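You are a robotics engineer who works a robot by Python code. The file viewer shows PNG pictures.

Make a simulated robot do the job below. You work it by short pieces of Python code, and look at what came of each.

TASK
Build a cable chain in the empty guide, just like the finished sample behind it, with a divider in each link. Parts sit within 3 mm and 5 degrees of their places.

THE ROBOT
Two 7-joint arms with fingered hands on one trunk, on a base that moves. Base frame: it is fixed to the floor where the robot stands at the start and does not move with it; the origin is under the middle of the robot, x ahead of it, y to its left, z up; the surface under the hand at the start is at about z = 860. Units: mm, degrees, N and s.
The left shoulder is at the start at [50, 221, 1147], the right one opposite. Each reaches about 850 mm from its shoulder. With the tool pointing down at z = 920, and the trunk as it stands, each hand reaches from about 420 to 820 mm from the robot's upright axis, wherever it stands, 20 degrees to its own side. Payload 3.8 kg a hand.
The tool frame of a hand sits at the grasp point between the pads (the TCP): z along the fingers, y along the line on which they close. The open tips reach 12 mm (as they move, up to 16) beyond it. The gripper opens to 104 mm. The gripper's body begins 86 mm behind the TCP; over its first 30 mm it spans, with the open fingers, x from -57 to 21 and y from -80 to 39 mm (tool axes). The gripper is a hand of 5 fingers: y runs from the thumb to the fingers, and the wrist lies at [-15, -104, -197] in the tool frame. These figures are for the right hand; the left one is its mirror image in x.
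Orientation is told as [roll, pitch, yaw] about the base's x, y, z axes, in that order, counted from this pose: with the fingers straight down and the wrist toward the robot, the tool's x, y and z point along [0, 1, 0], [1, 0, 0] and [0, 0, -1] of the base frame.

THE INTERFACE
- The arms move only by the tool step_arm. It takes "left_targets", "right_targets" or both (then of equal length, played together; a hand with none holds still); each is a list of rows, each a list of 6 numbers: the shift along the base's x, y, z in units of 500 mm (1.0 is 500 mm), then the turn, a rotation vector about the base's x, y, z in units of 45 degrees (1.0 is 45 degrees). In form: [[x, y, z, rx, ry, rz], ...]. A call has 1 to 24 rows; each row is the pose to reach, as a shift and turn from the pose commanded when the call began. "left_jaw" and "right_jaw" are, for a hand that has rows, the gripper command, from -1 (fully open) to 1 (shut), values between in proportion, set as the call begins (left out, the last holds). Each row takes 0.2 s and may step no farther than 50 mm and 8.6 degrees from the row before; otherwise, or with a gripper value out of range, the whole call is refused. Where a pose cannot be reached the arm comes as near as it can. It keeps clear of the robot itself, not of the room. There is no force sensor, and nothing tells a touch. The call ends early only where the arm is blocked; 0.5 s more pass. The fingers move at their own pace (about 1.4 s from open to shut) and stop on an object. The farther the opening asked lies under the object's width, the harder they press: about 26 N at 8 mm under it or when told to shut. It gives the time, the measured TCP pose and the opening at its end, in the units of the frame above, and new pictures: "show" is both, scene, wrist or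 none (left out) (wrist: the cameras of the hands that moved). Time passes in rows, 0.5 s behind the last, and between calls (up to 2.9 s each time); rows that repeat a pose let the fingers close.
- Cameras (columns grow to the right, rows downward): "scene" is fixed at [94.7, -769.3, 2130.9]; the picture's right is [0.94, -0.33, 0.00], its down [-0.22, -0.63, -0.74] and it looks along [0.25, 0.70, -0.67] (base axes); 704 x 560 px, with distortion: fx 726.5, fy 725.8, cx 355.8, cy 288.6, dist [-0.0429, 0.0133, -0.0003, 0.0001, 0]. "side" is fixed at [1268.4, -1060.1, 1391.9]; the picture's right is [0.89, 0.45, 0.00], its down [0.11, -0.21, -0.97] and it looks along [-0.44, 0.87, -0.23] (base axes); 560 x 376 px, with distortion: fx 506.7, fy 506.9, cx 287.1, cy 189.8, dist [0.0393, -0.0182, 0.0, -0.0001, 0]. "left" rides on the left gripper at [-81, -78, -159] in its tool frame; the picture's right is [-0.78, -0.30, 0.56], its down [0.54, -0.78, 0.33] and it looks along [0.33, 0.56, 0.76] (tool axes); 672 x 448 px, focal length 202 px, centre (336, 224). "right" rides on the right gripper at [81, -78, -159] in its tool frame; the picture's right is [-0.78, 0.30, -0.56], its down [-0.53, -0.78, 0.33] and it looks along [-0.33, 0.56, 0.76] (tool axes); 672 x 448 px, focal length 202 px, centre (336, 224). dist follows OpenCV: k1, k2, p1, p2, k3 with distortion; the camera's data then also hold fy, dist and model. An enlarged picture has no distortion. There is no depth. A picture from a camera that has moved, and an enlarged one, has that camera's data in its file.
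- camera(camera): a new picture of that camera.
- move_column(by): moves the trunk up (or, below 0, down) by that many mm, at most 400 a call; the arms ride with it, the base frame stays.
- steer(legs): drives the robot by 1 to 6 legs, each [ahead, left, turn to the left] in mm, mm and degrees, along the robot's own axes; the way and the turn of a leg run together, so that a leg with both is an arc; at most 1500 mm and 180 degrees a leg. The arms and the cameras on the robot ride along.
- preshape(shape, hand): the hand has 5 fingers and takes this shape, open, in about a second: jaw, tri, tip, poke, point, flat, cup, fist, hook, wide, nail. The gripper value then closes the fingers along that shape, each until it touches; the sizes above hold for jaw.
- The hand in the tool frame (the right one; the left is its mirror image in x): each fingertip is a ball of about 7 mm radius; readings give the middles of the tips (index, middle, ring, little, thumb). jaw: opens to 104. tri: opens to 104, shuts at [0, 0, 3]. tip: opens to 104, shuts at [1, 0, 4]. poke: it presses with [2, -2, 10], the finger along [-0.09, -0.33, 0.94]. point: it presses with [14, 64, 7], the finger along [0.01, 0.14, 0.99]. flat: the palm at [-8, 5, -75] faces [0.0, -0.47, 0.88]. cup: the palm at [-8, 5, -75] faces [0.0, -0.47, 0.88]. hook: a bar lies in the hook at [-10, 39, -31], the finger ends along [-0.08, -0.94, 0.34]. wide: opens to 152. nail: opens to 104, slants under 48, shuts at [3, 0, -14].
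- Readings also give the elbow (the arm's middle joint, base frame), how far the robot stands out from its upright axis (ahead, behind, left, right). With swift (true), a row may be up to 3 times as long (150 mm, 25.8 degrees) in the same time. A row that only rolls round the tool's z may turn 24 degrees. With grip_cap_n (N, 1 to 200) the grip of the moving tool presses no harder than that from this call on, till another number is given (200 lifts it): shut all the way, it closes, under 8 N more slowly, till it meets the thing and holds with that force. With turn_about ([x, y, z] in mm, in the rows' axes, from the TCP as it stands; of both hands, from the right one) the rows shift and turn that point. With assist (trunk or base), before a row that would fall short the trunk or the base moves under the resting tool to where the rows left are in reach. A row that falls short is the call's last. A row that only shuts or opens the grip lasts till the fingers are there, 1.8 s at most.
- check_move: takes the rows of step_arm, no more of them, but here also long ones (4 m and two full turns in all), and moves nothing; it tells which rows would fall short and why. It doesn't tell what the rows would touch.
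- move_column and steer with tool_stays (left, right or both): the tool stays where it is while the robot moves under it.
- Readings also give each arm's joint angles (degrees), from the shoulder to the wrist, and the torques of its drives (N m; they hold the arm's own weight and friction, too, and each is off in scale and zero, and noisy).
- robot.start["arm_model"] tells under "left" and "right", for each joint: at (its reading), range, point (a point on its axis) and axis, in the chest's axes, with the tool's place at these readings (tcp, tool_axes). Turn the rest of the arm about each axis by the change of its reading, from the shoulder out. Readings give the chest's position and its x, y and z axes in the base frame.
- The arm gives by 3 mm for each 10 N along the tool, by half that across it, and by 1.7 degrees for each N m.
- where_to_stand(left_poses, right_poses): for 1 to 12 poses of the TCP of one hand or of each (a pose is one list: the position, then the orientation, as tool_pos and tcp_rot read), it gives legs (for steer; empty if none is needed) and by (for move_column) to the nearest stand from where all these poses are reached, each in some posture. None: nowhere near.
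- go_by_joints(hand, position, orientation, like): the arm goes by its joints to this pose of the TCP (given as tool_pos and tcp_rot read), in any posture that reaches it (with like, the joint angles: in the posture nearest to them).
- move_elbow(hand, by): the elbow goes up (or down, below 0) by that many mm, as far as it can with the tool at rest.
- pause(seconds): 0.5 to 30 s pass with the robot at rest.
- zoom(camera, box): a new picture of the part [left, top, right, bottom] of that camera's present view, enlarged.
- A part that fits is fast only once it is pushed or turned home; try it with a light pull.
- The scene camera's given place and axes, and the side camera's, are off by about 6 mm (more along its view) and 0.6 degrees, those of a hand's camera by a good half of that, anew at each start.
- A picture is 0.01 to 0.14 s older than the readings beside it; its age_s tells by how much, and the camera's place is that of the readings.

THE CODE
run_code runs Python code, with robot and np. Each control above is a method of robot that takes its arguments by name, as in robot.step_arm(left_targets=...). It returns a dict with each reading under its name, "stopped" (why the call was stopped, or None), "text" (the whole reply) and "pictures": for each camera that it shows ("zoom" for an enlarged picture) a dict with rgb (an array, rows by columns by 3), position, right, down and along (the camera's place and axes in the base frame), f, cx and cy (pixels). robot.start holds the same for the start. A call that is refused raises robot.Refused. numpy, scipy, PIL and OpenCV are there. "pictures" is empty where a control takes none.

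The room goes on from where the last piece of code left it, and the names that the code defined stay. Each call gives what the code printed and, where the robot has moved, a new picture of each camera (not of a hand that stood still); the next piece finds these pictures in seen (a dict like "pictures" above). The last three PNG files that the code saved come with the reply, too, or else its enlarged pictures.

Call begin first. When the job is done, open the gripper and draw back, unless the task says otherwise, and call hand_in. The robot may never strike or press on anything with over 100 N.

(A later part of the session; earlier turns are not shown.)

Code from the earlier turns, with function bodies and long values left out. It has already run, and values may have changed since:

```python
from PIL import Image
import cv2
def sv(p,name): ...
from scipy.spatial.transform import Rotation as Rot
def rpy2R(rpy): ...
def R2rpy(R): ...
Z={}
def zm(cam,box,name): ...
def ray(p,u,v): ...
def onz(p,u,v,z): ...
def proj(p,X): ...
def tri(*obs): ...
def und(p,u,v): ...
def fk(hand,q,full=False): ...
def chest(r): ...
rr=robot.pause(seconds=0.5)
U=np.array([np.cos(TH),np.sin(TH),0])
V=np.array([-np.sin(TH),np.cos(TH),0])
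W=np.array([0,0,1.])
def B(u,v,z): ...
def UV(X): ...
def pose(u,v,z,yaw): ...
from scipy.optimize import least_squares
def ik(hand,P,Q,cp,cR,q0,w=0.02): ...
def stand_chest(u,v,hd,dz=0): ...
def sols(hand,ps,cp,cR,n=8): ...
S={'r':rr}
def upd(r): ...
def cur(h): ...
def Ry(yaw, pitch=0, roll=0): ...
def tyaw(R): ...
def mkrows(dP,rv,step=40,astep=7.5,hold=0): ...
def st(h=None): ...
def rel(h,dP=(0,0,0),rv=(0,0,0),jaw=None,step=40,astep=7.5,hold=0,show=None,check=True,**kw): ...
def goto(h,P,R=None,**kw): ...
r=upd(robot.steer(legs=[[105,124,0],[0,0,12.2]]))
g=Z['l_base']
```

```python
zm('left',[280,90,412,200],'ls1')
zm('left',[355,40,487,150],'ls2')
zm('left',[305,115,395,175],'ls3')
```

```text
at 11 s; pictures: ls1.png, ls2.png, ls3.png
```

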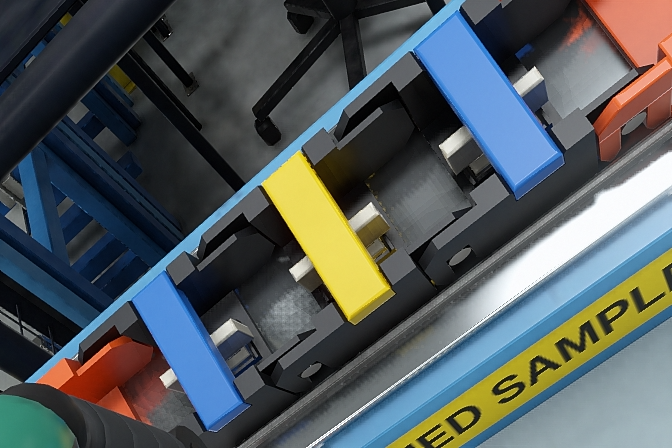

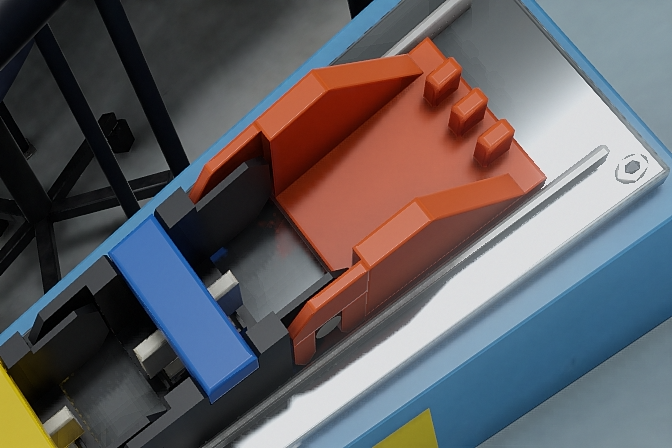

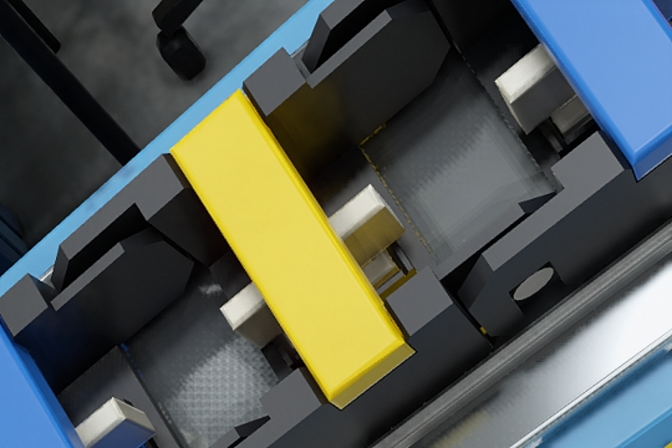

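```python
SZ={'left':(672,448),'right':(672,448),'scene':(704,560),'side':(560,376)}
def full(cam):
    p=robot.camera(camera=cam)['pictures'][cam]; p['cam']=cam; return p
def look(cam,X,wpx=112,base=None,name=None):
    base=base or full(cam)
    u,v=proj(base,X)[0]; Wd,H=SZ[cam]; hp=wpx*H/Wd
    if not(0<u<Wd and 0<v<H) or (np.array(X)-base['position'])@base['along']<0: return None
    l=float(np.clip(u-wpx/2,0,Wd-wpx)); t=float(np.clip(v-hp/2,0,H-hp))
    p=robot.zoom(camera=cam,box=[round(l),round(t),round(l+wpx),round(t+hp)])['pictures']['zoom']; p['cam']=cam
    if name: Z[name]=p
    return p
def ortho(p,u0,v0,z,half=(30,30),s=8):
    # top view: picture up = +u, picture left = +v
    hv,hu=half
    cols=np.arange(int(2*hv*s)); rows=np.arange(int(2*hu*s))
    vv,uu=np.meshgrid(v0+hv-(cols+.5)/s,u0+hu-(rows+.5)/s)
    X=uu[...,None]*U+vv[...,None]*V+z*W
    q=proj(p,X.reshape(-1,3)).reshape(*uu.shape,2).astype(np.float32)-0.5
    return cv2.remap(np.asarray(p['rgb'],np.uint8),q[...,0],q[...,1],cv2.INTER_CUBIC)
def save(im,name): Image.fromarray(np.asarray(im,np.uint8)).save(name+'.png')
g=Z['s_guide']; g2=Z['s_link3']
SCR=np.array([UV(onz(g,82,146,863.5)),UV(onz(g,235,82,863.5)),UV(onz(g2,328,110,863.5)),UV(onz(g2,491,30,863.5))]); print(SCR)
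b=full('left'); ims=[]
print({k:v for k,v in b.items() if k!='rgb'})
for s in SCR:
    p=look('left',B(*s),base=b)
    ims.append(ortho(p,s[0],s[1],863.5,(20,20),8) if p else np.zeros((320,320,3)))
save(np.hstack(ims),'a')
```

```text
[[646.9 399.5 863.5]
 [725.  399.5 863.5]
 [646.2  66.3 863.5]
 [724.   66.1 863.5]]
{'position': array([ 576.5,  348.1, 1133.9]), 'right': array([-0.1, -0.8, -0.6]), 'down': array([-0.9,  0.4, -0.3]), 'along': array([ 0.5,  0.4, -0.8]), 'f': 201.9, 'cx': 336.0, 'cy': 224.0, 'age_s': 0.048, 'cam': 'left'}
at 11 s; pictures: a.png
```

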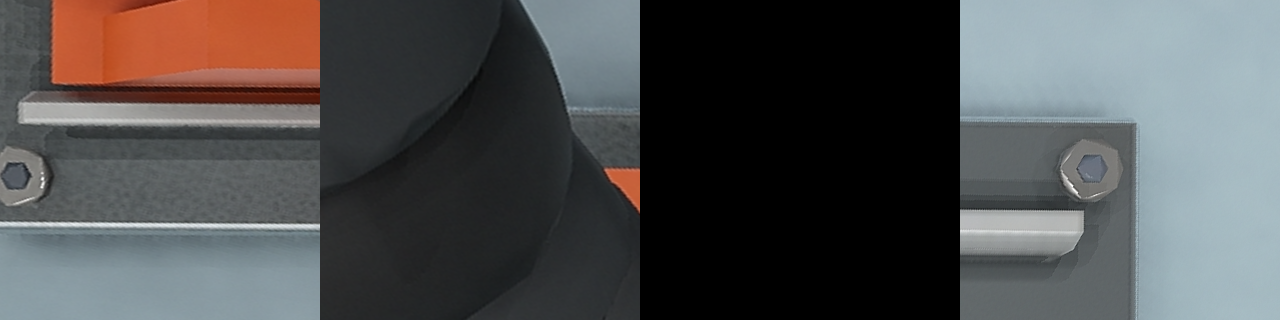

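```python
SCR=np.array([[645,410,866],[723,410,866],[645,72,866],[723,72,866.]])
CAL=[]
def grab(cam,pts=None):
    b=full(cam); P,R=cur(cam); d={'cam':cam,'P':P,'R':R,'full':b,'z':{}}
    for i,s in enumerate(SCR if pts is None else pts):
        p=look(cam,B(*s),base=b)
        if p: d['z'][i]=p
    CAL.append(d); return d
grab('left')
goto('left',B(640,330,1020),Ry(0))
r=upd(robot.move_elbow(hand='left',by=-250)); st('left')
for (u,v,z,y) in [(600,330,1000,0),(640,470,980,0),(660,440,980,-30),(640,250,1000,-45),(680,180,980,0),(620,120,960,-20),(600,330,1000,25)]:
    try:
        goto('left',B(u,v,z),Ry(y)); st('left'); grab('left')
    except RuntimeError as e: print('skip',u,v,z,y)
def sheet(ds,half=16,s=5):
    rows=[]
    for d in ds:
        rows.append(np.vstack([ortho(d['z'][i],*SCR[i],(half,half),s) if i in d['z'] else np.zeros((2*half*s,2*half*s,3)) for i in range(len(SCR))]))
    return np.hstack(rows)
save(sheet(CAL),'a')
```

```text
left uvz [ 639.4  331.1 1020.9] rpy [-0.2 -0.4 -0.3] w 104.0 q [-61. 111.  81. 120.  72. -71.  54.] elb [ 307.  583. 1186.]
left uvz [ 602.2  329.1 1000.9] rpy [0.2 0.1 0.1] w 104.0 q [-58. 106.  75. 129.  69. -71.  59.] elb [ 280.  591. 1181.]
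left uvz [638.5 471.6 976.7] rpy [0. 0. 0.] w 104.0 q [-56.  95.  67. 113.  75. -60.  32.] elb [ 230.  607. 1160.]
left uvz [661.5 436.9 982.4] rpy [ -0.2   0.  -30.2] w 104.0 q [-52. 103.  61. 101. 103. -52. -10.] elb [ 265.  600. 1182.]
left uvz [ 637.9  253.1 1000.7] rpy [  0.1   0.  -45. ] w 104.0 q [-50. 121.  60. 112. 102. -46.   3.] elb [ 332.  560. 1230.]
left uvz [682.7 178.8 979.6] rpy [0.  0.3 0.3] w 104.0 q [-51. 147.  59. 106.  74. -59.  79.] elb [ 406.  455. 1270.]
left uvz [618.4 120.7 959.2] rpy [  0.3  -0.3 -20.3] w 104.0 q [-52. 147.  60. 117.  69. -52.  73.] elb [ 413.  459. 1268.]
left uvz [ 599.   329.5 1001. ] rpy [-0.4  0.3 25.3] w 104.0 q [-36. 120.  50. 128.  71. -77.  92.] elb [ 310.  558. 1252.]
at 26 s; pictures: scene, left, side, a.png
```

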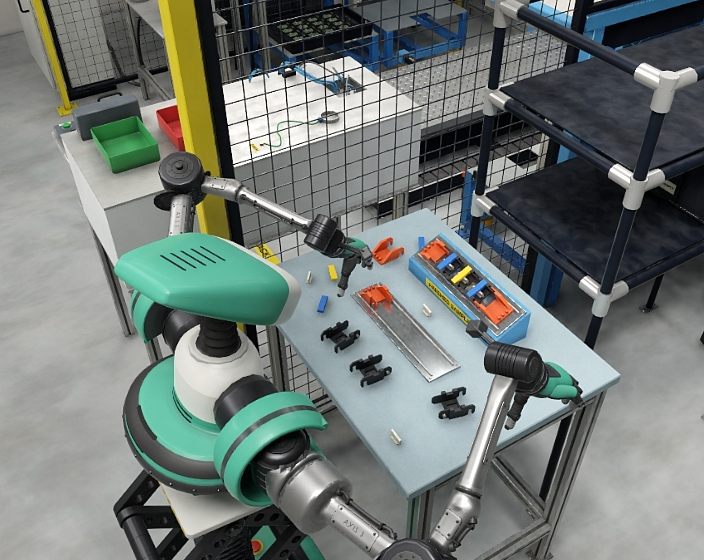

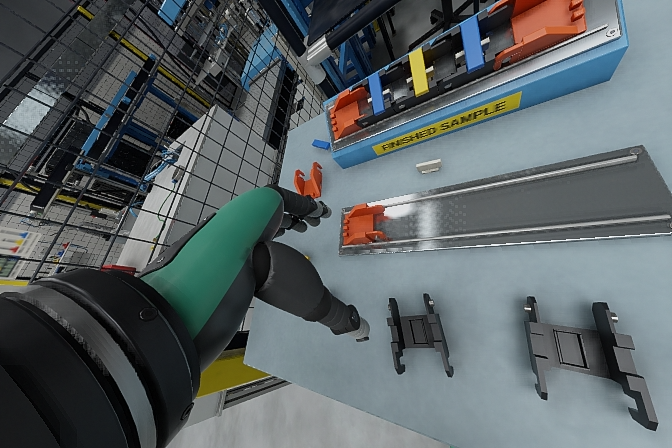

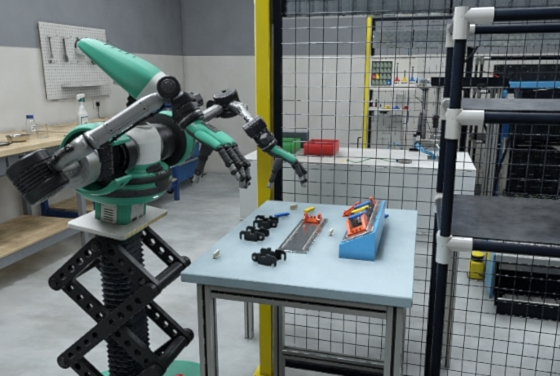

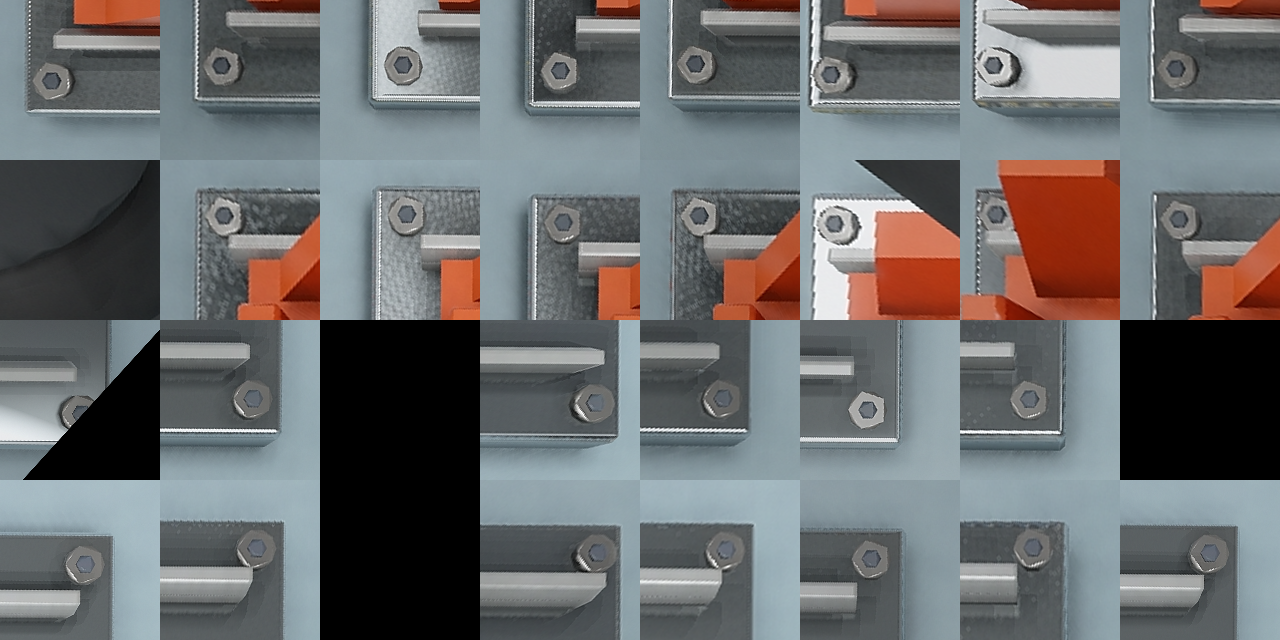

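```python
OBS=[]  # (view idx, point idx, world point on plane -> ray)
def addobs(k0,table,half=16,s=5):
    for i,row in table.items():
        for t,(x,y) in row.items():
            T_=2*half*s; xx=x-t*T_; yy=y-i*T_
            X=B(SCR[i][0]+half-yy/s,SCR[i][1]+half-xx/s,SCR[i][2])
            p=CAL[k0+t]['z'][i]; OBS.append((k0+t,i,p,proj(p,X)[0]))
addobs(0,{0:{0:(51,80),1:(221,65),2:(403,65),3:(560,72),4:(695,64),5:(831,75),6:(995,65),7:(1175,68)},
1:{1:(224,215),2:(407,215),3:(563,224),4:(699,215),5:(835,224),6:(996,214),7:(1179,219)},
2:{0:(80,412),1:(252,398),3:(596,403),4:(722,398),5:(868,409),6:(1029,399)},
3:{0:(84,565),1:(257,548),3:(599,551),4:(727,550),5:(871,559),6:(1033,548),7:(1211,552)}})
goto('left',B(560,480,1060),Ry(0)); st('left')
k0=len(CAL)
goto('right',B(600,-100,1050),Ry(0)); st('right')
for (u,v,z,y) in [(600,100,1000,0),(640,10,980,0),(660,30,980,30),(640,200,1000,45),(680,250,980,10),(620,200,980,70),(600,100,1000,-25),(600,140,1000,90)]:
    try:
        goto('right',B(u,v,z),Ry(y)); st('right'); grab('right')
    except RuntimeError as e: print('skip',u,v,z,y)
save(sheet(CAL[k0:]),'a')
```

```text
left uvz [ 560.2  479.5 1059.2] rpy [ 0.2 -0.1 -0.1] w 104.0 q [-20.  80.  52. 124.  79. -82.  26.] elb [ 180.  609. 1117.]
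right uvz [ 600.5  -98.7 1049.4] rpy [-0.1  0.1  0.1] w 103.8 q [  91.   66.  -64.  127. -112.   88. -122.] elb [ 326. -378. 1147.]
right uvz [599.4  97.7 999.7] rpy [0.2 0.1 0. ] w 103.8 q [  93.   29.  -77.  116. -126.   97.  -99.] elb [ 447. -238. 1134.]
right uvz [640.4  12.4 982.7] rpy [ 0.1 -0.4  0.2] w 103.8 q [  90.   44.  -77.  117. -127.   87. -110.] elb [ 410. -303. 1126.]
right uvz [660.1  29.  979.1] rpy [-0.4  0.1 29.7] w 103.8 q [  88.   45.  -75.  109. -114.   69. -145.] elb [ 400. -307. 1122.]
right uvz [ 640.9  199.9 1000.4] rpy [ 0.2  0.2 44.8] w 103.8 q [  93.   19.  -77.   94. -112.   70. -149.] elb [ 465. -185. 1133.]
right uvz [679.3 249.  979.3] rpy [ 0.1 -0.1 10.6] w 103.8 q [  95.    0.  -82.   77. -128.   81. -114.] elb [ 473.  -93. 1142.]
CHECK: right hand would fall short: row 8 (row 8: joint 7 at its end (1 is at the shoulder); short by 6.0 mm and 4.0 degrees; another posture of the arm reaches the last pose; with assist the robot looks for a place from which the rows are in reach)
right fingertips at the last pose, as now bent (base frame): [[565.0, 386.0, 978.0], [582.0, 384.0, 977.0], [599.0, 382.0, 981.0], [613.0, 378.0, 1000.0], [554.0, 269.0, 978.0]]
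skip 620 200 980 70
right uvz [599.2  99.8 998.8] rpy [  0.2  -0.1 -25.5] w 103.8 q [ 104.   21.  -88.  109. -118.  106.  -71.] elb [ 460. -196. 1180.]
CHECK: right hand would fall short: row 13, 14, 15, 16 (row 13: joint 7 at its end (1 is at the shoulder); short by 3.0 mm and 4.0 degrees; another posture of the arm reaches the last pose; with assist the robot looks for a place from which the rows are in reach)
right fingertips at the last pose, as now bent (base frame): [[538.0, 320.0, 999.0], [555.0, 325.0, 998.0], [571.0, 328.0, 1002.0], [586.0, 330.0, 1021.0], [569.0, 207.0, 1000.0]]
skip 600 140 1000 90
at 38 s; pictures: scene, right, left, side, a.png
```

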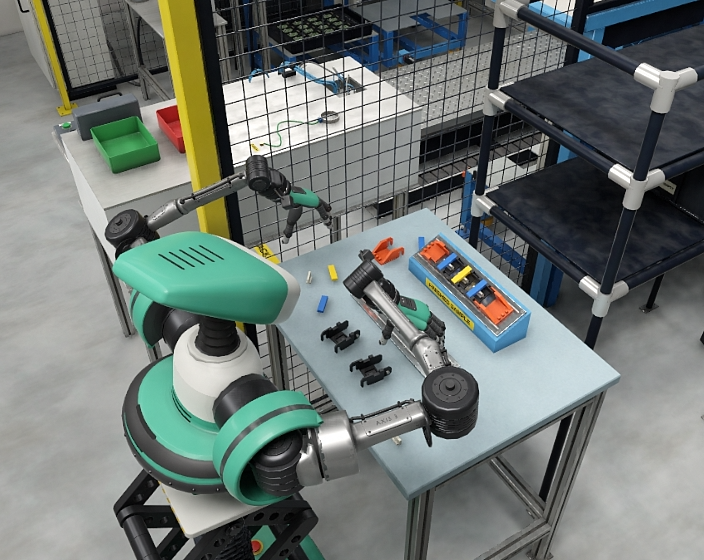

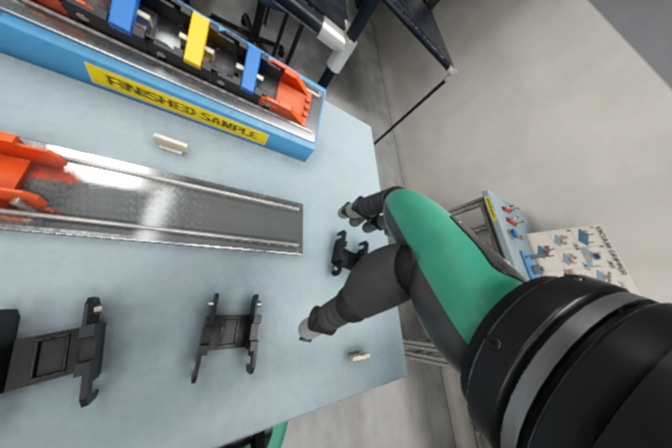

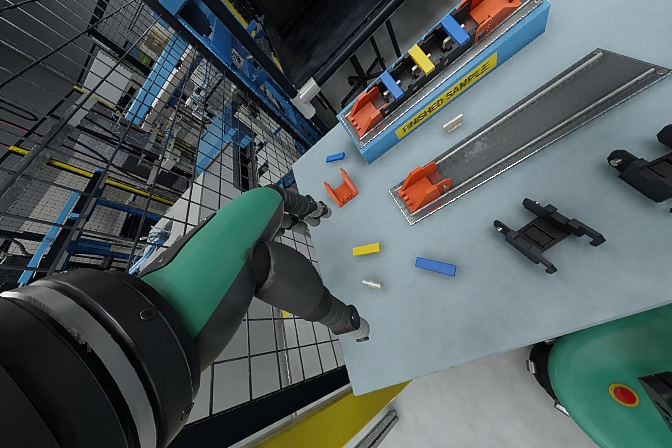

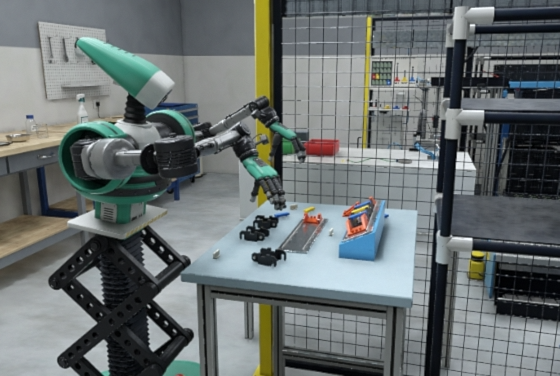

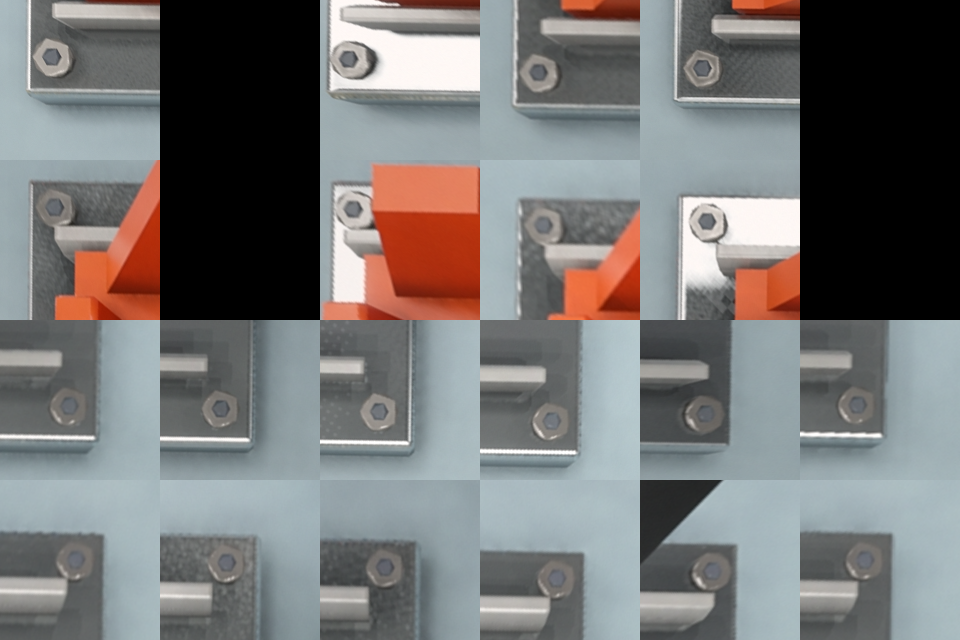

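```python
addobs(k0,{0:{0:(51,58),2:(351,59),3:(538,73),4:(702,69)},
1:{0:(54,208),2:(353,209),3:(542,226),4:(708,222)},
2:{0:(69,406),1:(220,409),2:(379,412),3:(552,421),4:(706,414),5:(858,405)},
3:{0:(77,560),1:(227,563),2:(385,567),3:(557,579),4:(713,571),5:(865,560)}})
COR={'left':np.zeros(6),'right':np.zeros(6),'scene':np.zeros(6),'side':np.zeros(6)}
def corr(p,c=None,extra=None):
    c=COR[p['cam']] if c is None else c
    if extra is not None: c=c+extra
    A=np.array([p['right'],p['down'],p['along']],float).T
    A2=A@Rot.from_rotvec(np.radians(c[3:])).as_matrix()
    q=dict(p); q['position']=np.array(p['position'])+A@c[:3]; q['right'],q['down'],q['along']=A2.T
    return q
def ba(verbose=True):
    n=len(CAL); npt=len(SCR)
    def res(x):
        C={'left':x[:6],'right':x[6:12]}; pts=x[12:12+3*npt].reshape(-1,3); ex=x[12+3*npt:].reshape(n,6); out=[]
        for k,i,p,uv in OBS:
            q=corr(p,C[p['cam']],ex[k]); o,d=ray(q,*uv); X=B(*pts[i])-o
            out+=list(np.cross(d,X)/0.2)
        out+=list(x[:3]/3)+list(x[3:6]/.35)+list(x[6:9]/3)+list(x[9:12]/.35)+list((ex/np.array([.5,.5,.5,.12,.12,.12])).ravel())
        out+=list((pts[1:4,2]-pts[0,2])/0.1)
        return np.array(out)
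    x0=np.r_[np.zeros(12),SCR.ravel(),np.zeros(6*n)]
    s=least_squares(res,x0); x=s.x
    sd=np.sqrt(np.diag(np.linalg.inv(s.jac.T@s.jac)))
    with np.printoptions(precision=2):
        print('cost',2*s.cost,len(OBS)*2); print(x[:6],sd[:6]); print(x[6:12],sd[6:12]); print(x[12:12+3*npt].reshape(-1,3)); print(sd[12:15]); print(x[12+3*npt:].reshape(n,6))
    return x
x=ba()
```

```text
cost 40.635182552474305 96
[ 0.29 -0.32  2.31 -0.04  0.11  0.11] [1.34 0.96 1.7  0.1  0.1  0.1 ]
[ 2.37 -1.91  0.42 -0.25 -0.05 -0.51] [1.36 1.04 1.71 0.11 0.13 0.1 ]
[[646.08 410.04 870.98]
 [723.89 409.2  871.02]
 [642.88  74.41 870.98]
 [720.69  73.58 870.97]]
[0.7  0.65 2.2 ]
[[ 0.02 -0.32 -0.54  0.06  0.12 -0.06]
 [ 0.05  0.02  0.3  -0.03 -0.02  0.03]
 [-0.23  0.4   0.02 -0.11 -0.07  0.03]
 [-0.23 -0.16  0.25  0.02 -0.12  0.12]
 [ 0.06 -0.21 -0.35  0.05  0.02 -0.08]
 [ 0.35 -0.04 -0.08  0.02  0.09 -0.05]
 [-0.36  0.17  0.27 -0.02 -0.04 -0.02]
 [ 0.33  0.13  0.19  0.    0.04  0.04]
 [-0.39 -0.14  0.16  0.   -0.09 -0.01]
 [-0.07 -0.11 -0.    0.04 -0.03 -0.01]
 [ 0.28  0.15 -0.31  0.02 -0.06 -0.1 ]
 [-0.06 -0.17  0.67  0.02  0.04  0.05]
 [-0.16  0.16 -0.58 -0.09 -0.03  0.01]
 [ 0.46  0.06  0.07 -0.02  0.16 -0.  ]]
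at 38 s; pictures: none, as the robot has not moved
```

```python
SCRw=np.array([B(*p) for p in x[12:24].reshape(-1,3)])
TD=11.65; TH=np.radians(TD); U=np.array([np.cos(TH),np.sin(TH),0]); V=np.array([-np.sin(TH),np.cos(TH),0])
def Ry(yaw,pitch=0,roll=0): return Rot.from_euler('z',TD,degrees=True).as_matrix()@rpy2R([roll,pitch,yaw])
def tyaw(R): return R2rpy(Rot.from_euler('z',-TD,degrees=True).as_matrix()@R)
SCR=UV(SCRw); print(SCR)
k0=len(CAL)
for (u,v,z,y,pi,ro) in [(620,120,1000,10,-35,0),(600,150,1000,10,0,-30),(600,100,1000,20,-15,25)]:
    try:
        goto('right',B(u,v,z),Ry(y,pi,ro)); st('right'); grab('right')
    except RuntimeError as e: print('skip',u,v,z,y)
goto('right',B(560,-180,1050),Ry(0)); st('right')
for (u,v,z,y,pi,ro) in [(620,380,1000,-10,-35,0),(600,330,1000,-10,0,30),(600,380,1000,-20,-15,-25)]:
    try:
        goto('left',B(u,v,z),Ry(y,pi,ro)); st('left'); grab('left')
    except RuntimeError as e: print('skip',u,v,z,y)
save(sheet(CAL[k0:]),'a')
```

```text
[[642.1 416.2 871. ]
 [719.9 416.1 871. ]
 [642.1  80.6 871. ]
 [719.9  80.5 871. ]]
right uvz [ 619.2  120.6 1000.6] rpy [ -0.3 -35.   10. ] w 103.8 q [ 111.   30. -110.  130. -163.   84.  -74.] elb [ 443. -242. 1200.]
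right uvz [ 599.4  151.2 1000.5] rpy [-29.7   0.2   9.8] w 103.8 q [ 116.    4. -101.   98. -115.   99. -108.] elb [ 462. -110. 1237.]
right uvz [ 601.6   98.5 1000.6] rpy [ 24.6 -15.3  19.9] w 103.8 q [  98.   56.  -92.  128. -130.   41. -104.] elb [ 370. -345. 1150.]
right uvz [ 559.7 -177.9 1050.2] rpy [ 0.3  0.1 -0.1] w 103.8 q [ 110.   88.  -82.  134. -103.   78. -132.] elb [ 221. -410. 1164.]
left uvz [ 619.8  380.4 1001.7] rpy [  0.4 -35.  -10.3] w 104.0 q [-27.  72.  31. 139.  30. -37.  48.] elb [ 148.  604. 1066.]
left uvz [ 601.9  330.4 1000.5] rpy [29.4 -0.1 -9.9] w 104.0 q [-29. 134.  40. 131.  64. -70.  64.] elb [ 320.  520. 1313.]
left uvz [597.8 379.7 998. ] rpy [-24.8 -15.3 -20.3] w 104.0 q [-17.  80.  28. 117. 110. -45.  -4.] elb [ 181.  613. 1100.]
at 51 s; pictures: scene, right, left, side, a.png
```

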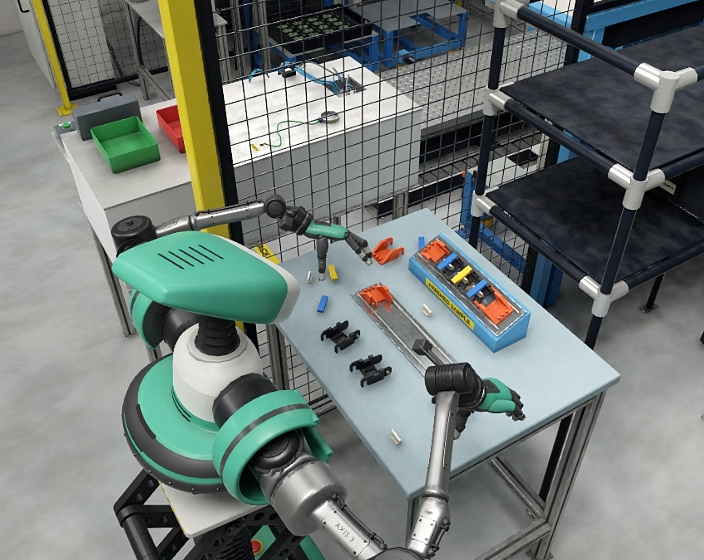

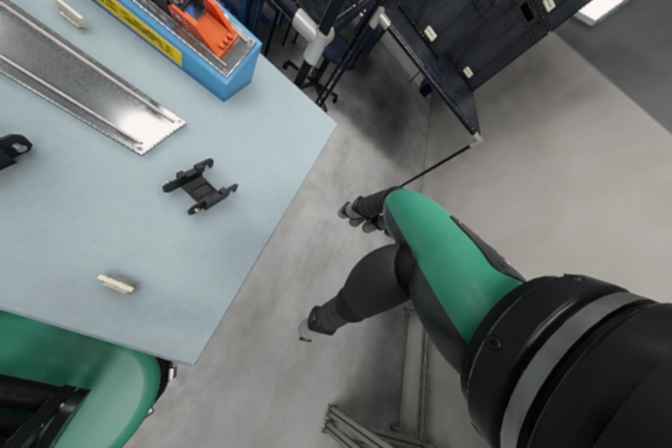

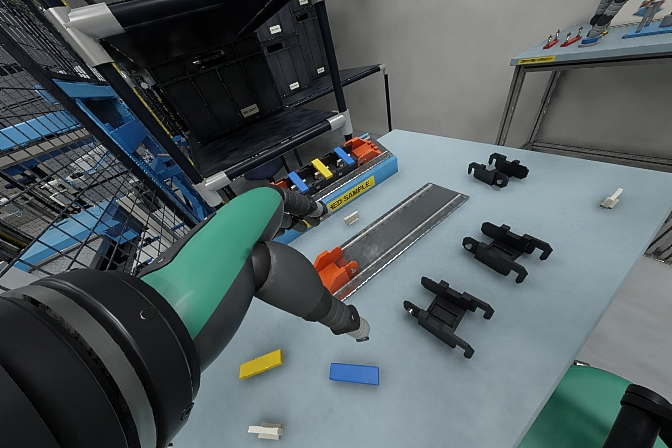

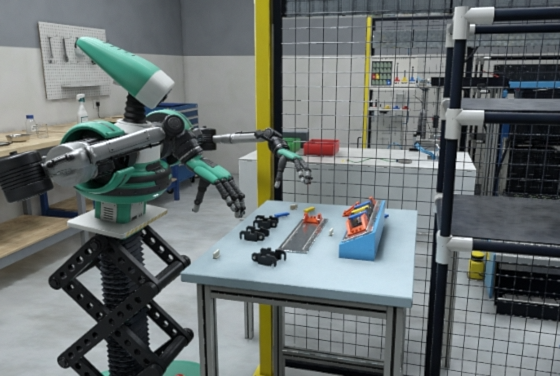

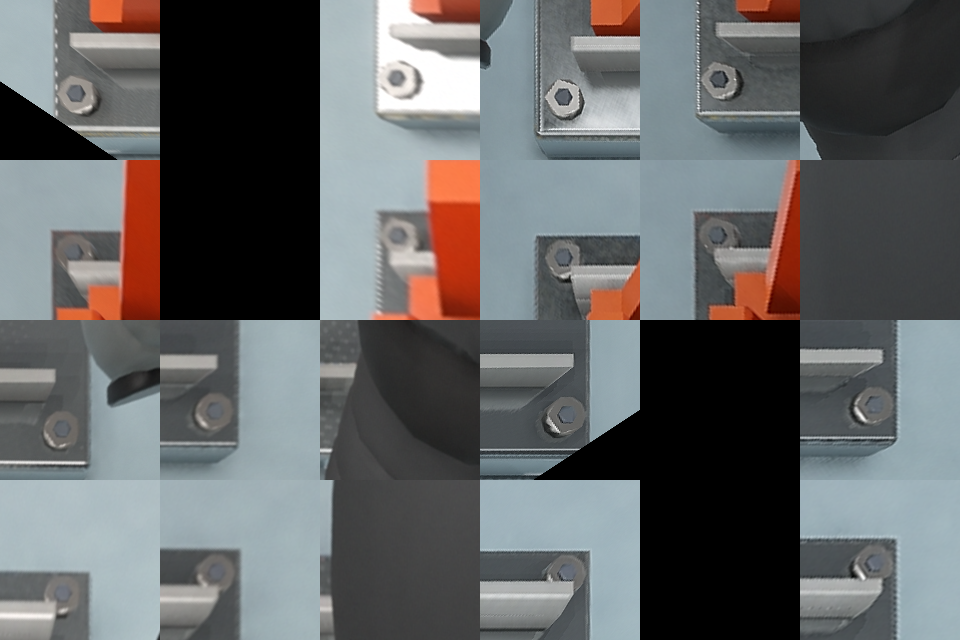

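```python
addobs(k0,{0:{0:(77,93),2:(399,78),3:(563,97),4:(720,79)},
1:{0:(74,250),2:(398,233),3:(563,256),4:(717,234)},
2:{0:(62,428),1:(215,411),3:(566,414),5:(874,405)},
3:{0:(62,593),1:(217,572),3:(567,573),5:(874,563)}})
x=ba()
COR['left']=x[:6];COR['right']=x[6:12]; SCR=x[12:24].reshape(-1,3)
def look(cam,X,wpx=112,base=None,name=None):
    base=base or full(cam)
    bc=corr(base)
    u,v=proj(bc,X)[0]; Wd,H=SZ[cam]; hp=wpx*H/Wd
    if not(0<u<Wd and 0<v<H) or (np.array(X)-base['position'])@base['along']<0: return None
    l=float(np.clip(u-wpx/2,0,Wd-wpx)); t=float(np.clip(v-hp/2,0,H-hp))
    p=robot.zoom(camera=cam,box=[round(l),round(t),round(l+wpx),round(t+hp)])['pictures']['zoom']; p['cam']=cam
    p=corr(p)
    if name: Z[name]=p; save(p['rgb'],name)
    return p
look('left',B(535,295,880),130,name='l1a'); look('left',B(537,160,880),112,name='l2a'); look('left',B(560,420,870),112,name='b1a')
```

```text
cost 56.56474630302964 128
[ 1.71  0.37  4.72 -0.03  0.11  0.12] [0.67 0.62 0.72 0.09 0.09 0.08]
[ 1.29 -1.53  2.98 -0.3  -0.13 -0.5 ] [0.73 0.69 0.72 0.1  0.1  0.09]
[[642.61 416.27 868.01]
 [720.49 416.15 868.07]
 [642.53  80.53 868.01]
 [720.35  80.46 867.99]]
[0.58 0.61 0.69]
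[[ 0.08 -0.35 -0.51  0.07  0.13 -0.07]
 [ 0.11 -0.01  0.33 -0.03 -0.02  0.03]
 [-0.22  0.37  0.   -0.1  -0.07  0.03]
 [-0.29 -0.11  0.23  0.01 -0.13  0.13]
 [ 0.05 -0.16 -0.28  0.02  0.01 -0.06]
 [ 0.42 -0.06 -0.08  0.03  0.1  -0.05]
 [-0.33  0.22  0.32 -0.02 -0.03 -0.02]
 [ 0.43  0.09  0.22  0.02  0.06  0.04]
 [-0.43 -0.1   0.21  0.   -0.07 -0.02]
 [-0.07 -0.06 -0.02  0.03 -0.03 -0.01]
 [ 0.32  0.29 -0.36  0.01 -0.04 -0.1 ]
 [-0.   -0.08  0.66 -0.    0.07  0.06]
 [-0.14  0.22 -0.55 -0.09 -0.02  0.01]
 [ 0.43  0.05  0.05 -0.02  0.15 -0.  ]
 [ 0.17 -0.35  0.01  0.09  0.04 -0.04]
 [-0.05  0.18  0.01 -0.08 -0.01  0.  ]
 [-0.2  -0.18  0.07  0.02 -0.1   0.05]
 [-0.32  0.15 -0.09 -0.06 -0.09  0.02]
 [ 0.25 -0.04 -0.1   0.03  0.11  0.01]
 [-0.13 -0.1   0.09  0.02 -0.07 -0.04]]
at 51 s; pictures: l1a.png, l2a.png, b1a.png
```

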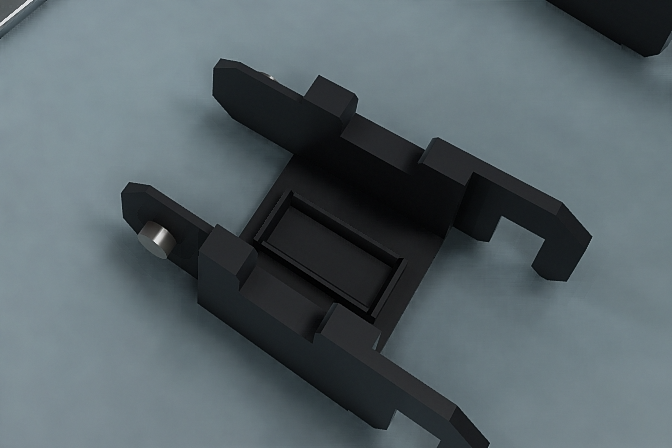

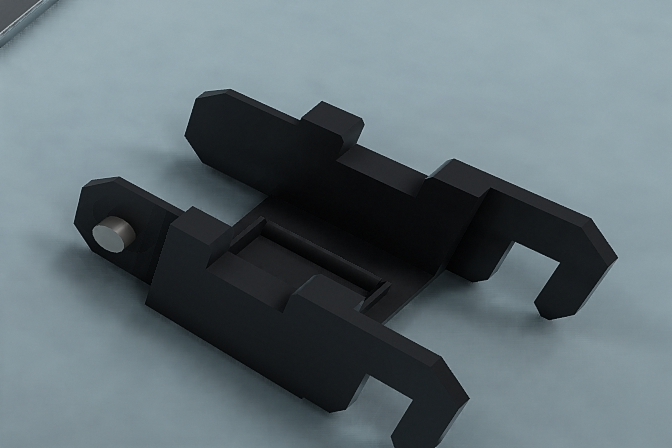

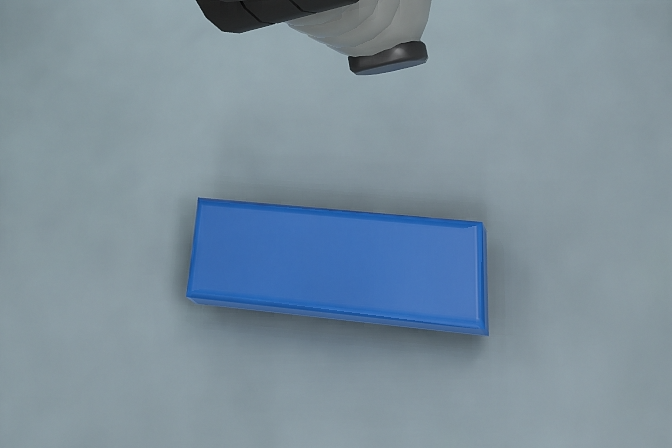

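```python
def gam(im,g=0.6): return (255*(np.asarray(im,float)/255)**g).astype(np.uint8)
goto('left',B(613,376,945),Ry(0)); st('left')
p=look('left',B(535,295,880),190,name='l1b'); save(gam(p['rgb']),'l1b')
save(gam(ortho(p,535,295,895,(45,60),8)),'o1')
save(gam(Z['l1a']['rgb']),'l1a')
```

```text
left uvz [613.6 375.5 944.6] rpy [0.4 0.2 0.3] w 104.0 q [-26. 111.  28. 125.  67. -51.  61.] elb [ 264.  588. 1232.]
at 53 s; pictures: scene, left, side, l1b.png, o1.png, l1a.png
```

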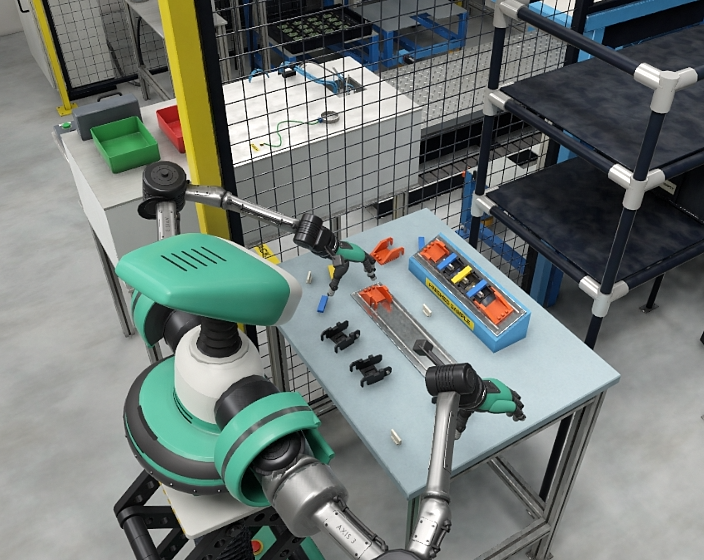

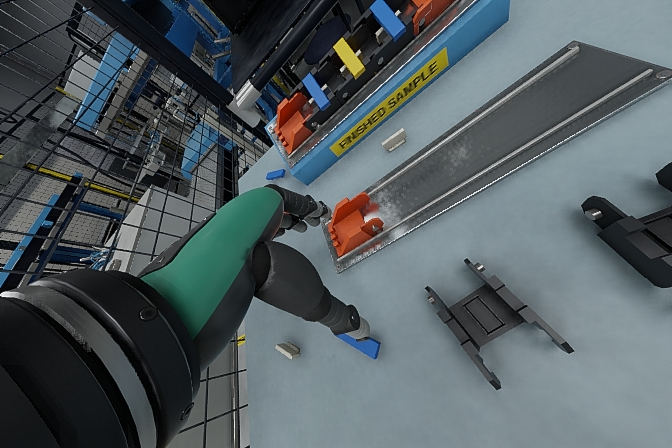

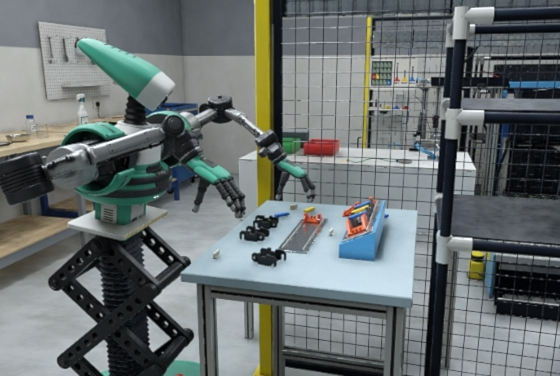

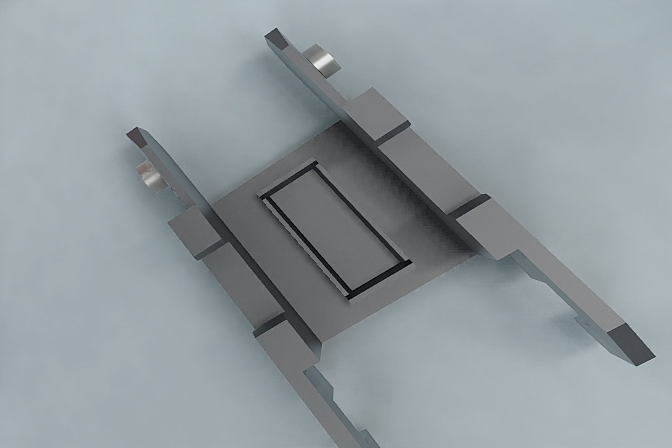

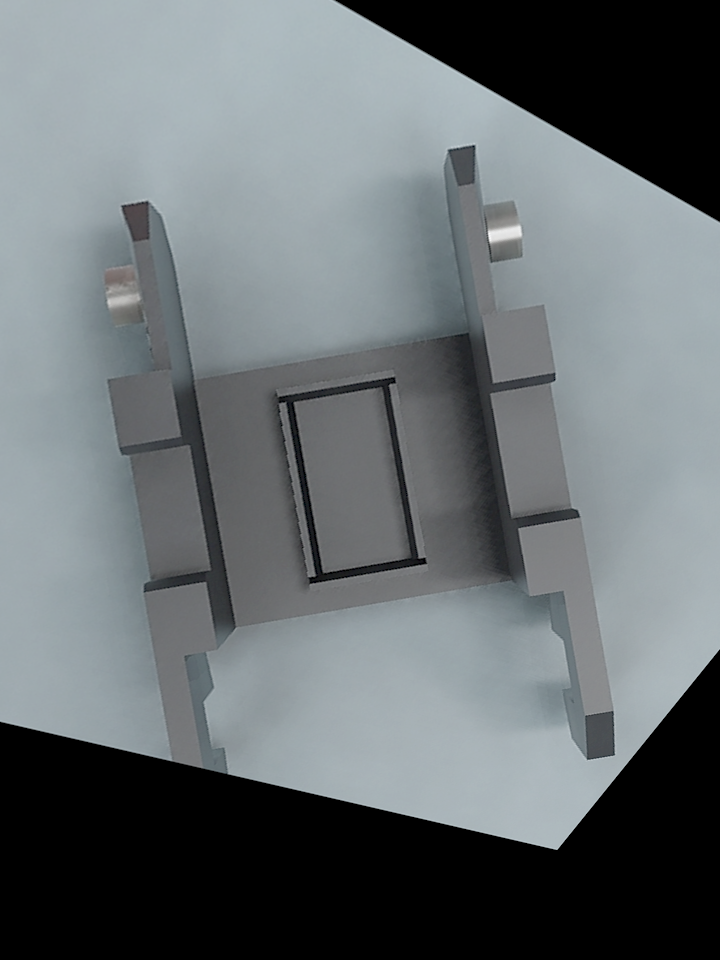

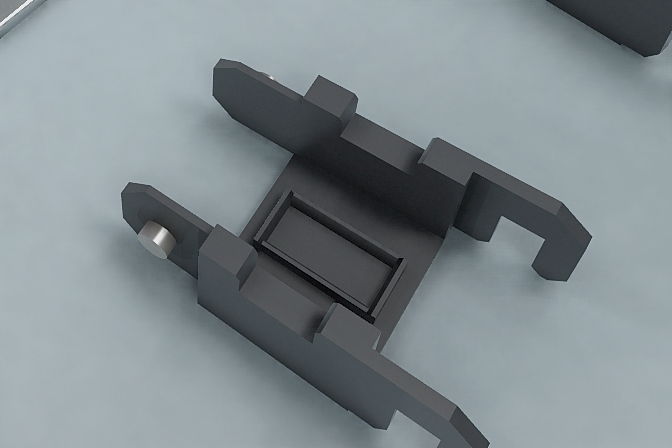

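```python
a,b=Z['l1a'],Z['l1b']
pts=dict(Ao=((319,75),(373,87)),Ai=((303,97),(346,104)),Ho=((562,202),(625,323)),Hi=((556,215),(607,335)),Hc=((592,237),(656,356)),No=((200,247),(168,222)),Ni=((217,225),(195,206)),F1=((293,154),(341,121)),F2=((444,237),(478,254)),P1=((289,191),(314,158)),pin=((153,241),(147,180)),notch=((356,114),(412,128)),tong=((130,182),(136,127)))
Pw={}
for k,(p1,p2) in pts.items():
    X,e=tri((a,*p1),(b,*p2)); Pw[k]=UV(X); print(k,UV(X),e)
d=Pw['Ho']-Pw['Ao']; print(np.degrees(np.arctan2(d[1],d[0])))
```

```text
Ao [557.  271.6 892. ] [0.15, 0.15]
Ai [556.3 278.2 890.2] [0.01, 0.01]
Ho [505.8 263.2 892.7] [0.01, 0.01]
Hi [505.  266.8 893.1] [0.08, 0.08]
Hc [498.9 261.6 884.9] [0.01, 0.01]
No [547.6 326.5 893.9] [0.12, 0.12]
Ni [548.7 319.2 892.3] [0.04, 0.04]
F1 [555.6 279.8 864. ] [0.11, 0.11]
F2 [520.3 273.4 865.4] [0.03, 0.03]
P1 [549.7 290.3 867.1] [0.22, 0.22]
pin [559.3 328.4 879.1] [0.02, 0.02]
notch [547.3 269.7 883.3] [0.04, 0.04]
tong [571.2 323.  884.4] [0.31, 0.31]
-170.69138297392294
at 53 s; pictures: none, as the robot has not moved
```

```python
def rect(p,O,a,b,ar,br,s=8,grid=10,g=0.6):
    aa,bb=np.meshgrid(ar[0]+(np.arange(int((ar[1]-ar[0])*s))+.5)/s,br[1]-(np.arange(int((br[1]-br[0])*s))+.5)/s)
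    X=np.array(O)+aa[...,None]*np.array(a)+bb[...,None]*np.array(b)
    q=proj(p,X.reshape(-1,3)).reshape(*aa.shape,2).astype(np.float32)-0.5
    im=gam(cv2.remap(np.asarray(p['rgb'],np.uint8),q[...,0],q[...,1],cv2.INTER_CUBIC),g).copy()
    if grid:
        for t in np.arange(np.ceil(ar[0]/grid)*grid,ar[1],grid):
            xx=int((t-ar[0])*s); cv2.putText(im,str(int(t)),(xx+2,12),0,.4,(255,0,0),1)
            for w in np.arange(np.ceil(br[0]/grid)*grid,br[1],grid):
                yy=int((br[1]-w)*s); cv2.drawMarker(im,(xx,yy),(255,0,0),cv2.MARKER_CROSS,5,1)
        for w in np.arange(np.ceil(br[0]/grid)*grid,br[1],grid):
            cv2.putText(im,str(int(w)),(2,int((br[1]-w)*s)-2),0,.4,(255,0,0),1)
    return im
def dirv(deg): return U*np.cos(np.radians(deg))+V*np.sin(np.radians(deg))
# link frame: x toward hooks
lx=dirv(189.3); ly=np.cross(W,lx)
O=B(*((Pw['F1']+Pw['F2'])/2)); O=O-ly*20; O[2]=863
print(UV(O))
i1=rect(a,O-ly*28,lx,W,(-55,55),(-5,35),10)
i2=rect(a,O+ly*24,lx,W,(-55,55),(-5,35),10)
i3=rect(a,O+ly*20,lx,W,(-55,55),(-5,35),10)
save(np.vstack([i1,i2,i3]),'a')
save(rect(b,O+W*30,lx,ly,(-55,55),(-35,35),10),'b')
save(rect(b,O+W*3,lx,ly,(-35,35),(-25,25),14,5),'c')
```

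```text
[534.7 296.3 863. ]
at 53 s; pictures: a.png, b.png, c.png
```

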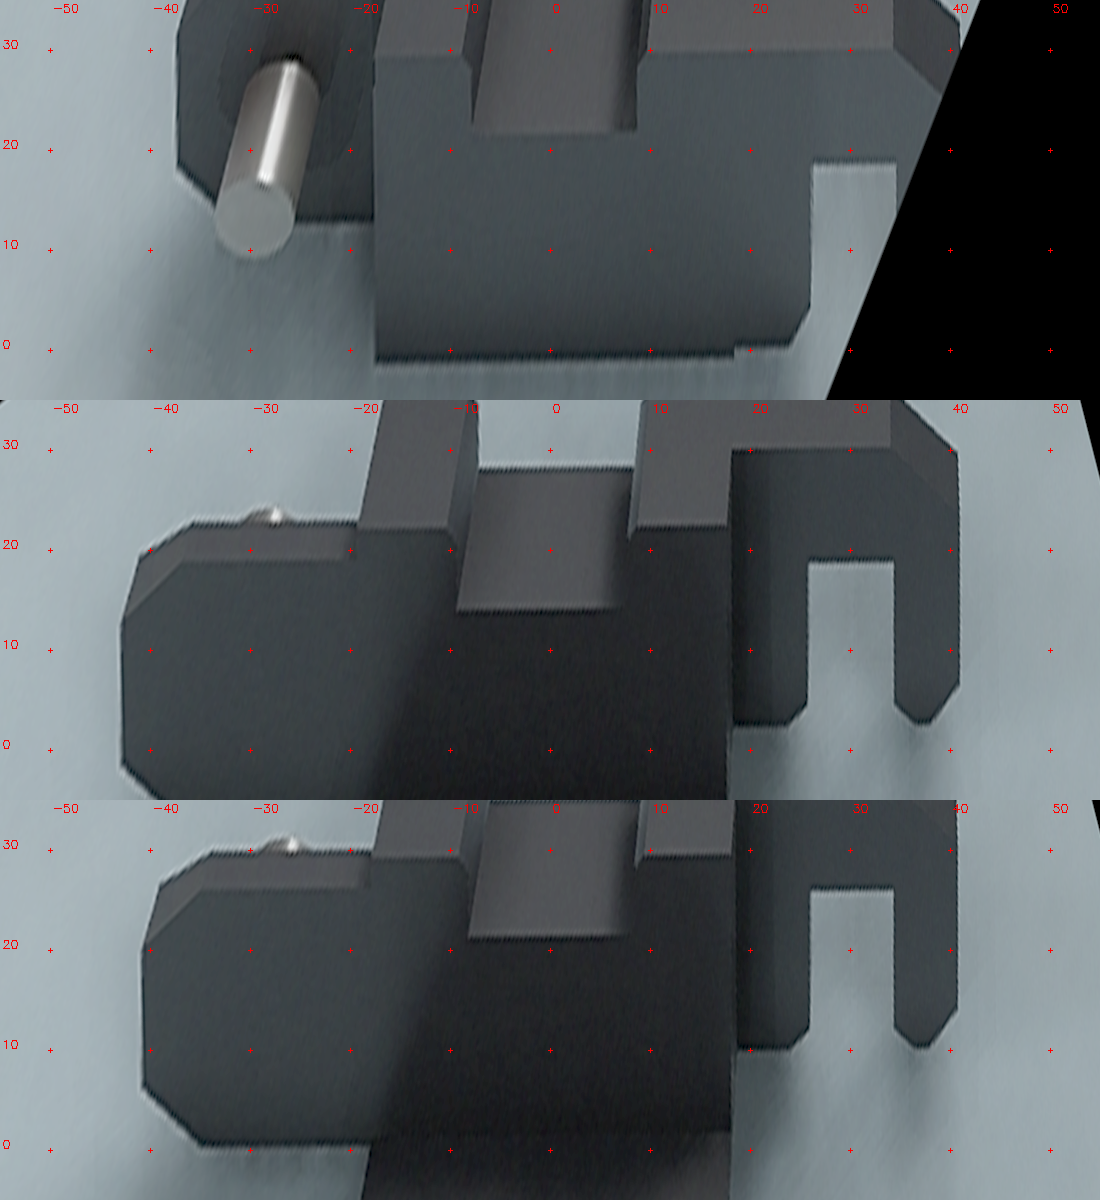

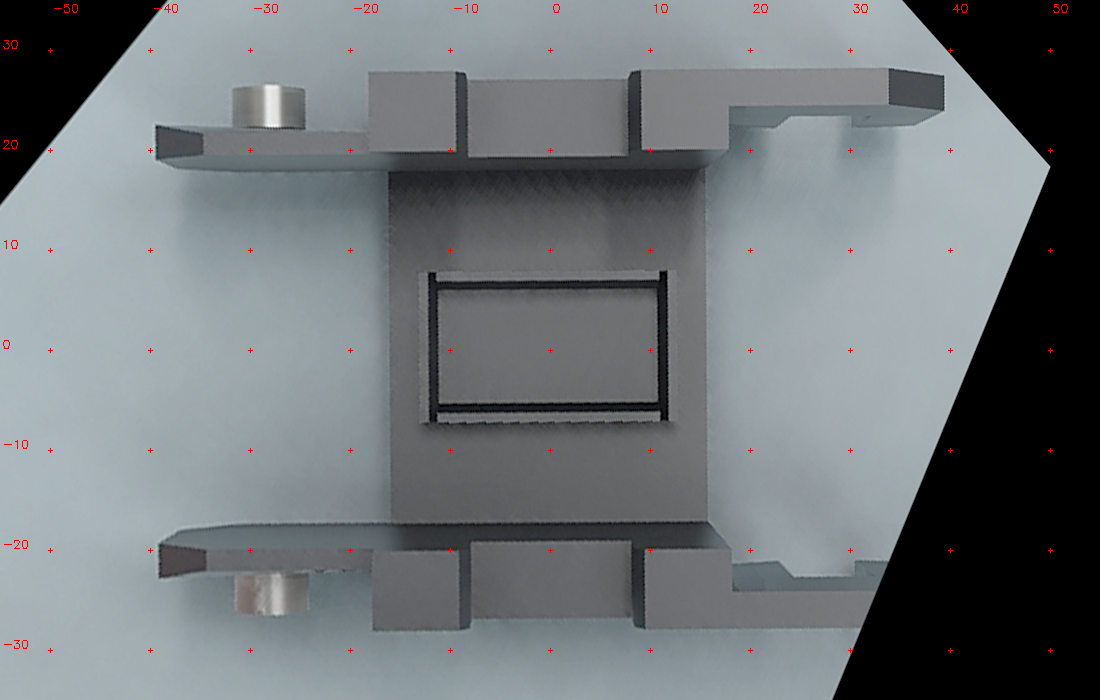

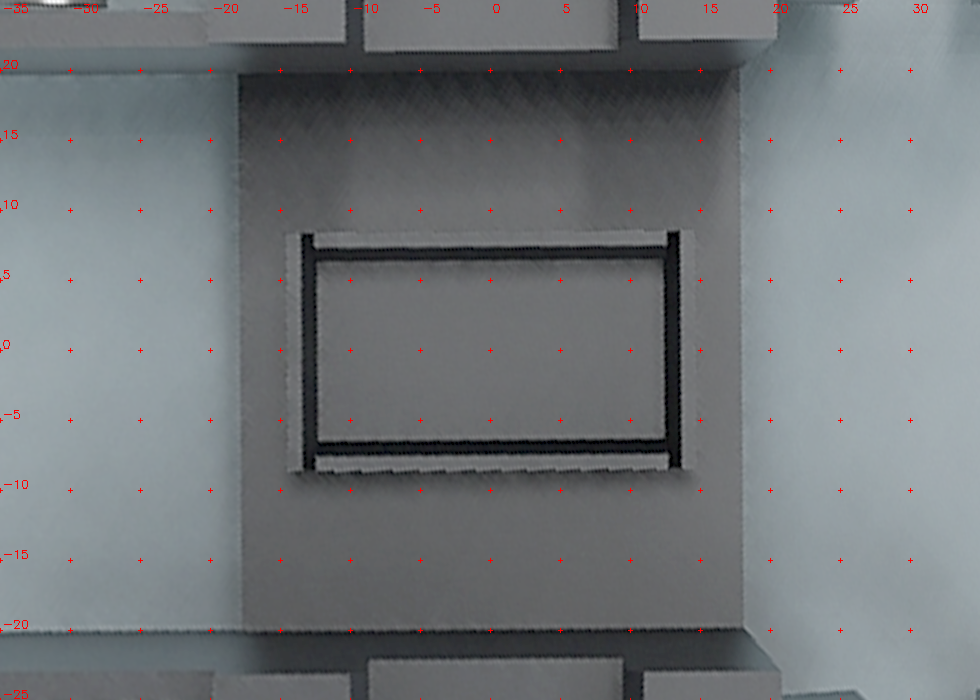

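```python
look('left',B(681,365,880),112,name='fb_a'); look('left',B(760,252,870),112,name='dB_a')
goto('left',B(700,380,985),Ry(0))
goto('left',B(758,425,985),Ry(0)); st('left')
look('left',B(681,365,880),150,name='fb_b')
```

```text
left uvz [759.  425.5 985.5] rpy [-0.2  0.2 -0.1] w 104.0 q [-43. 130.  40.  86.  97. -42.  32.] elb [ 348.  535. 1256.]
at 55 s; pictures: scene, left, side, fb_a.png, dB_a.png, fb_b.png
```

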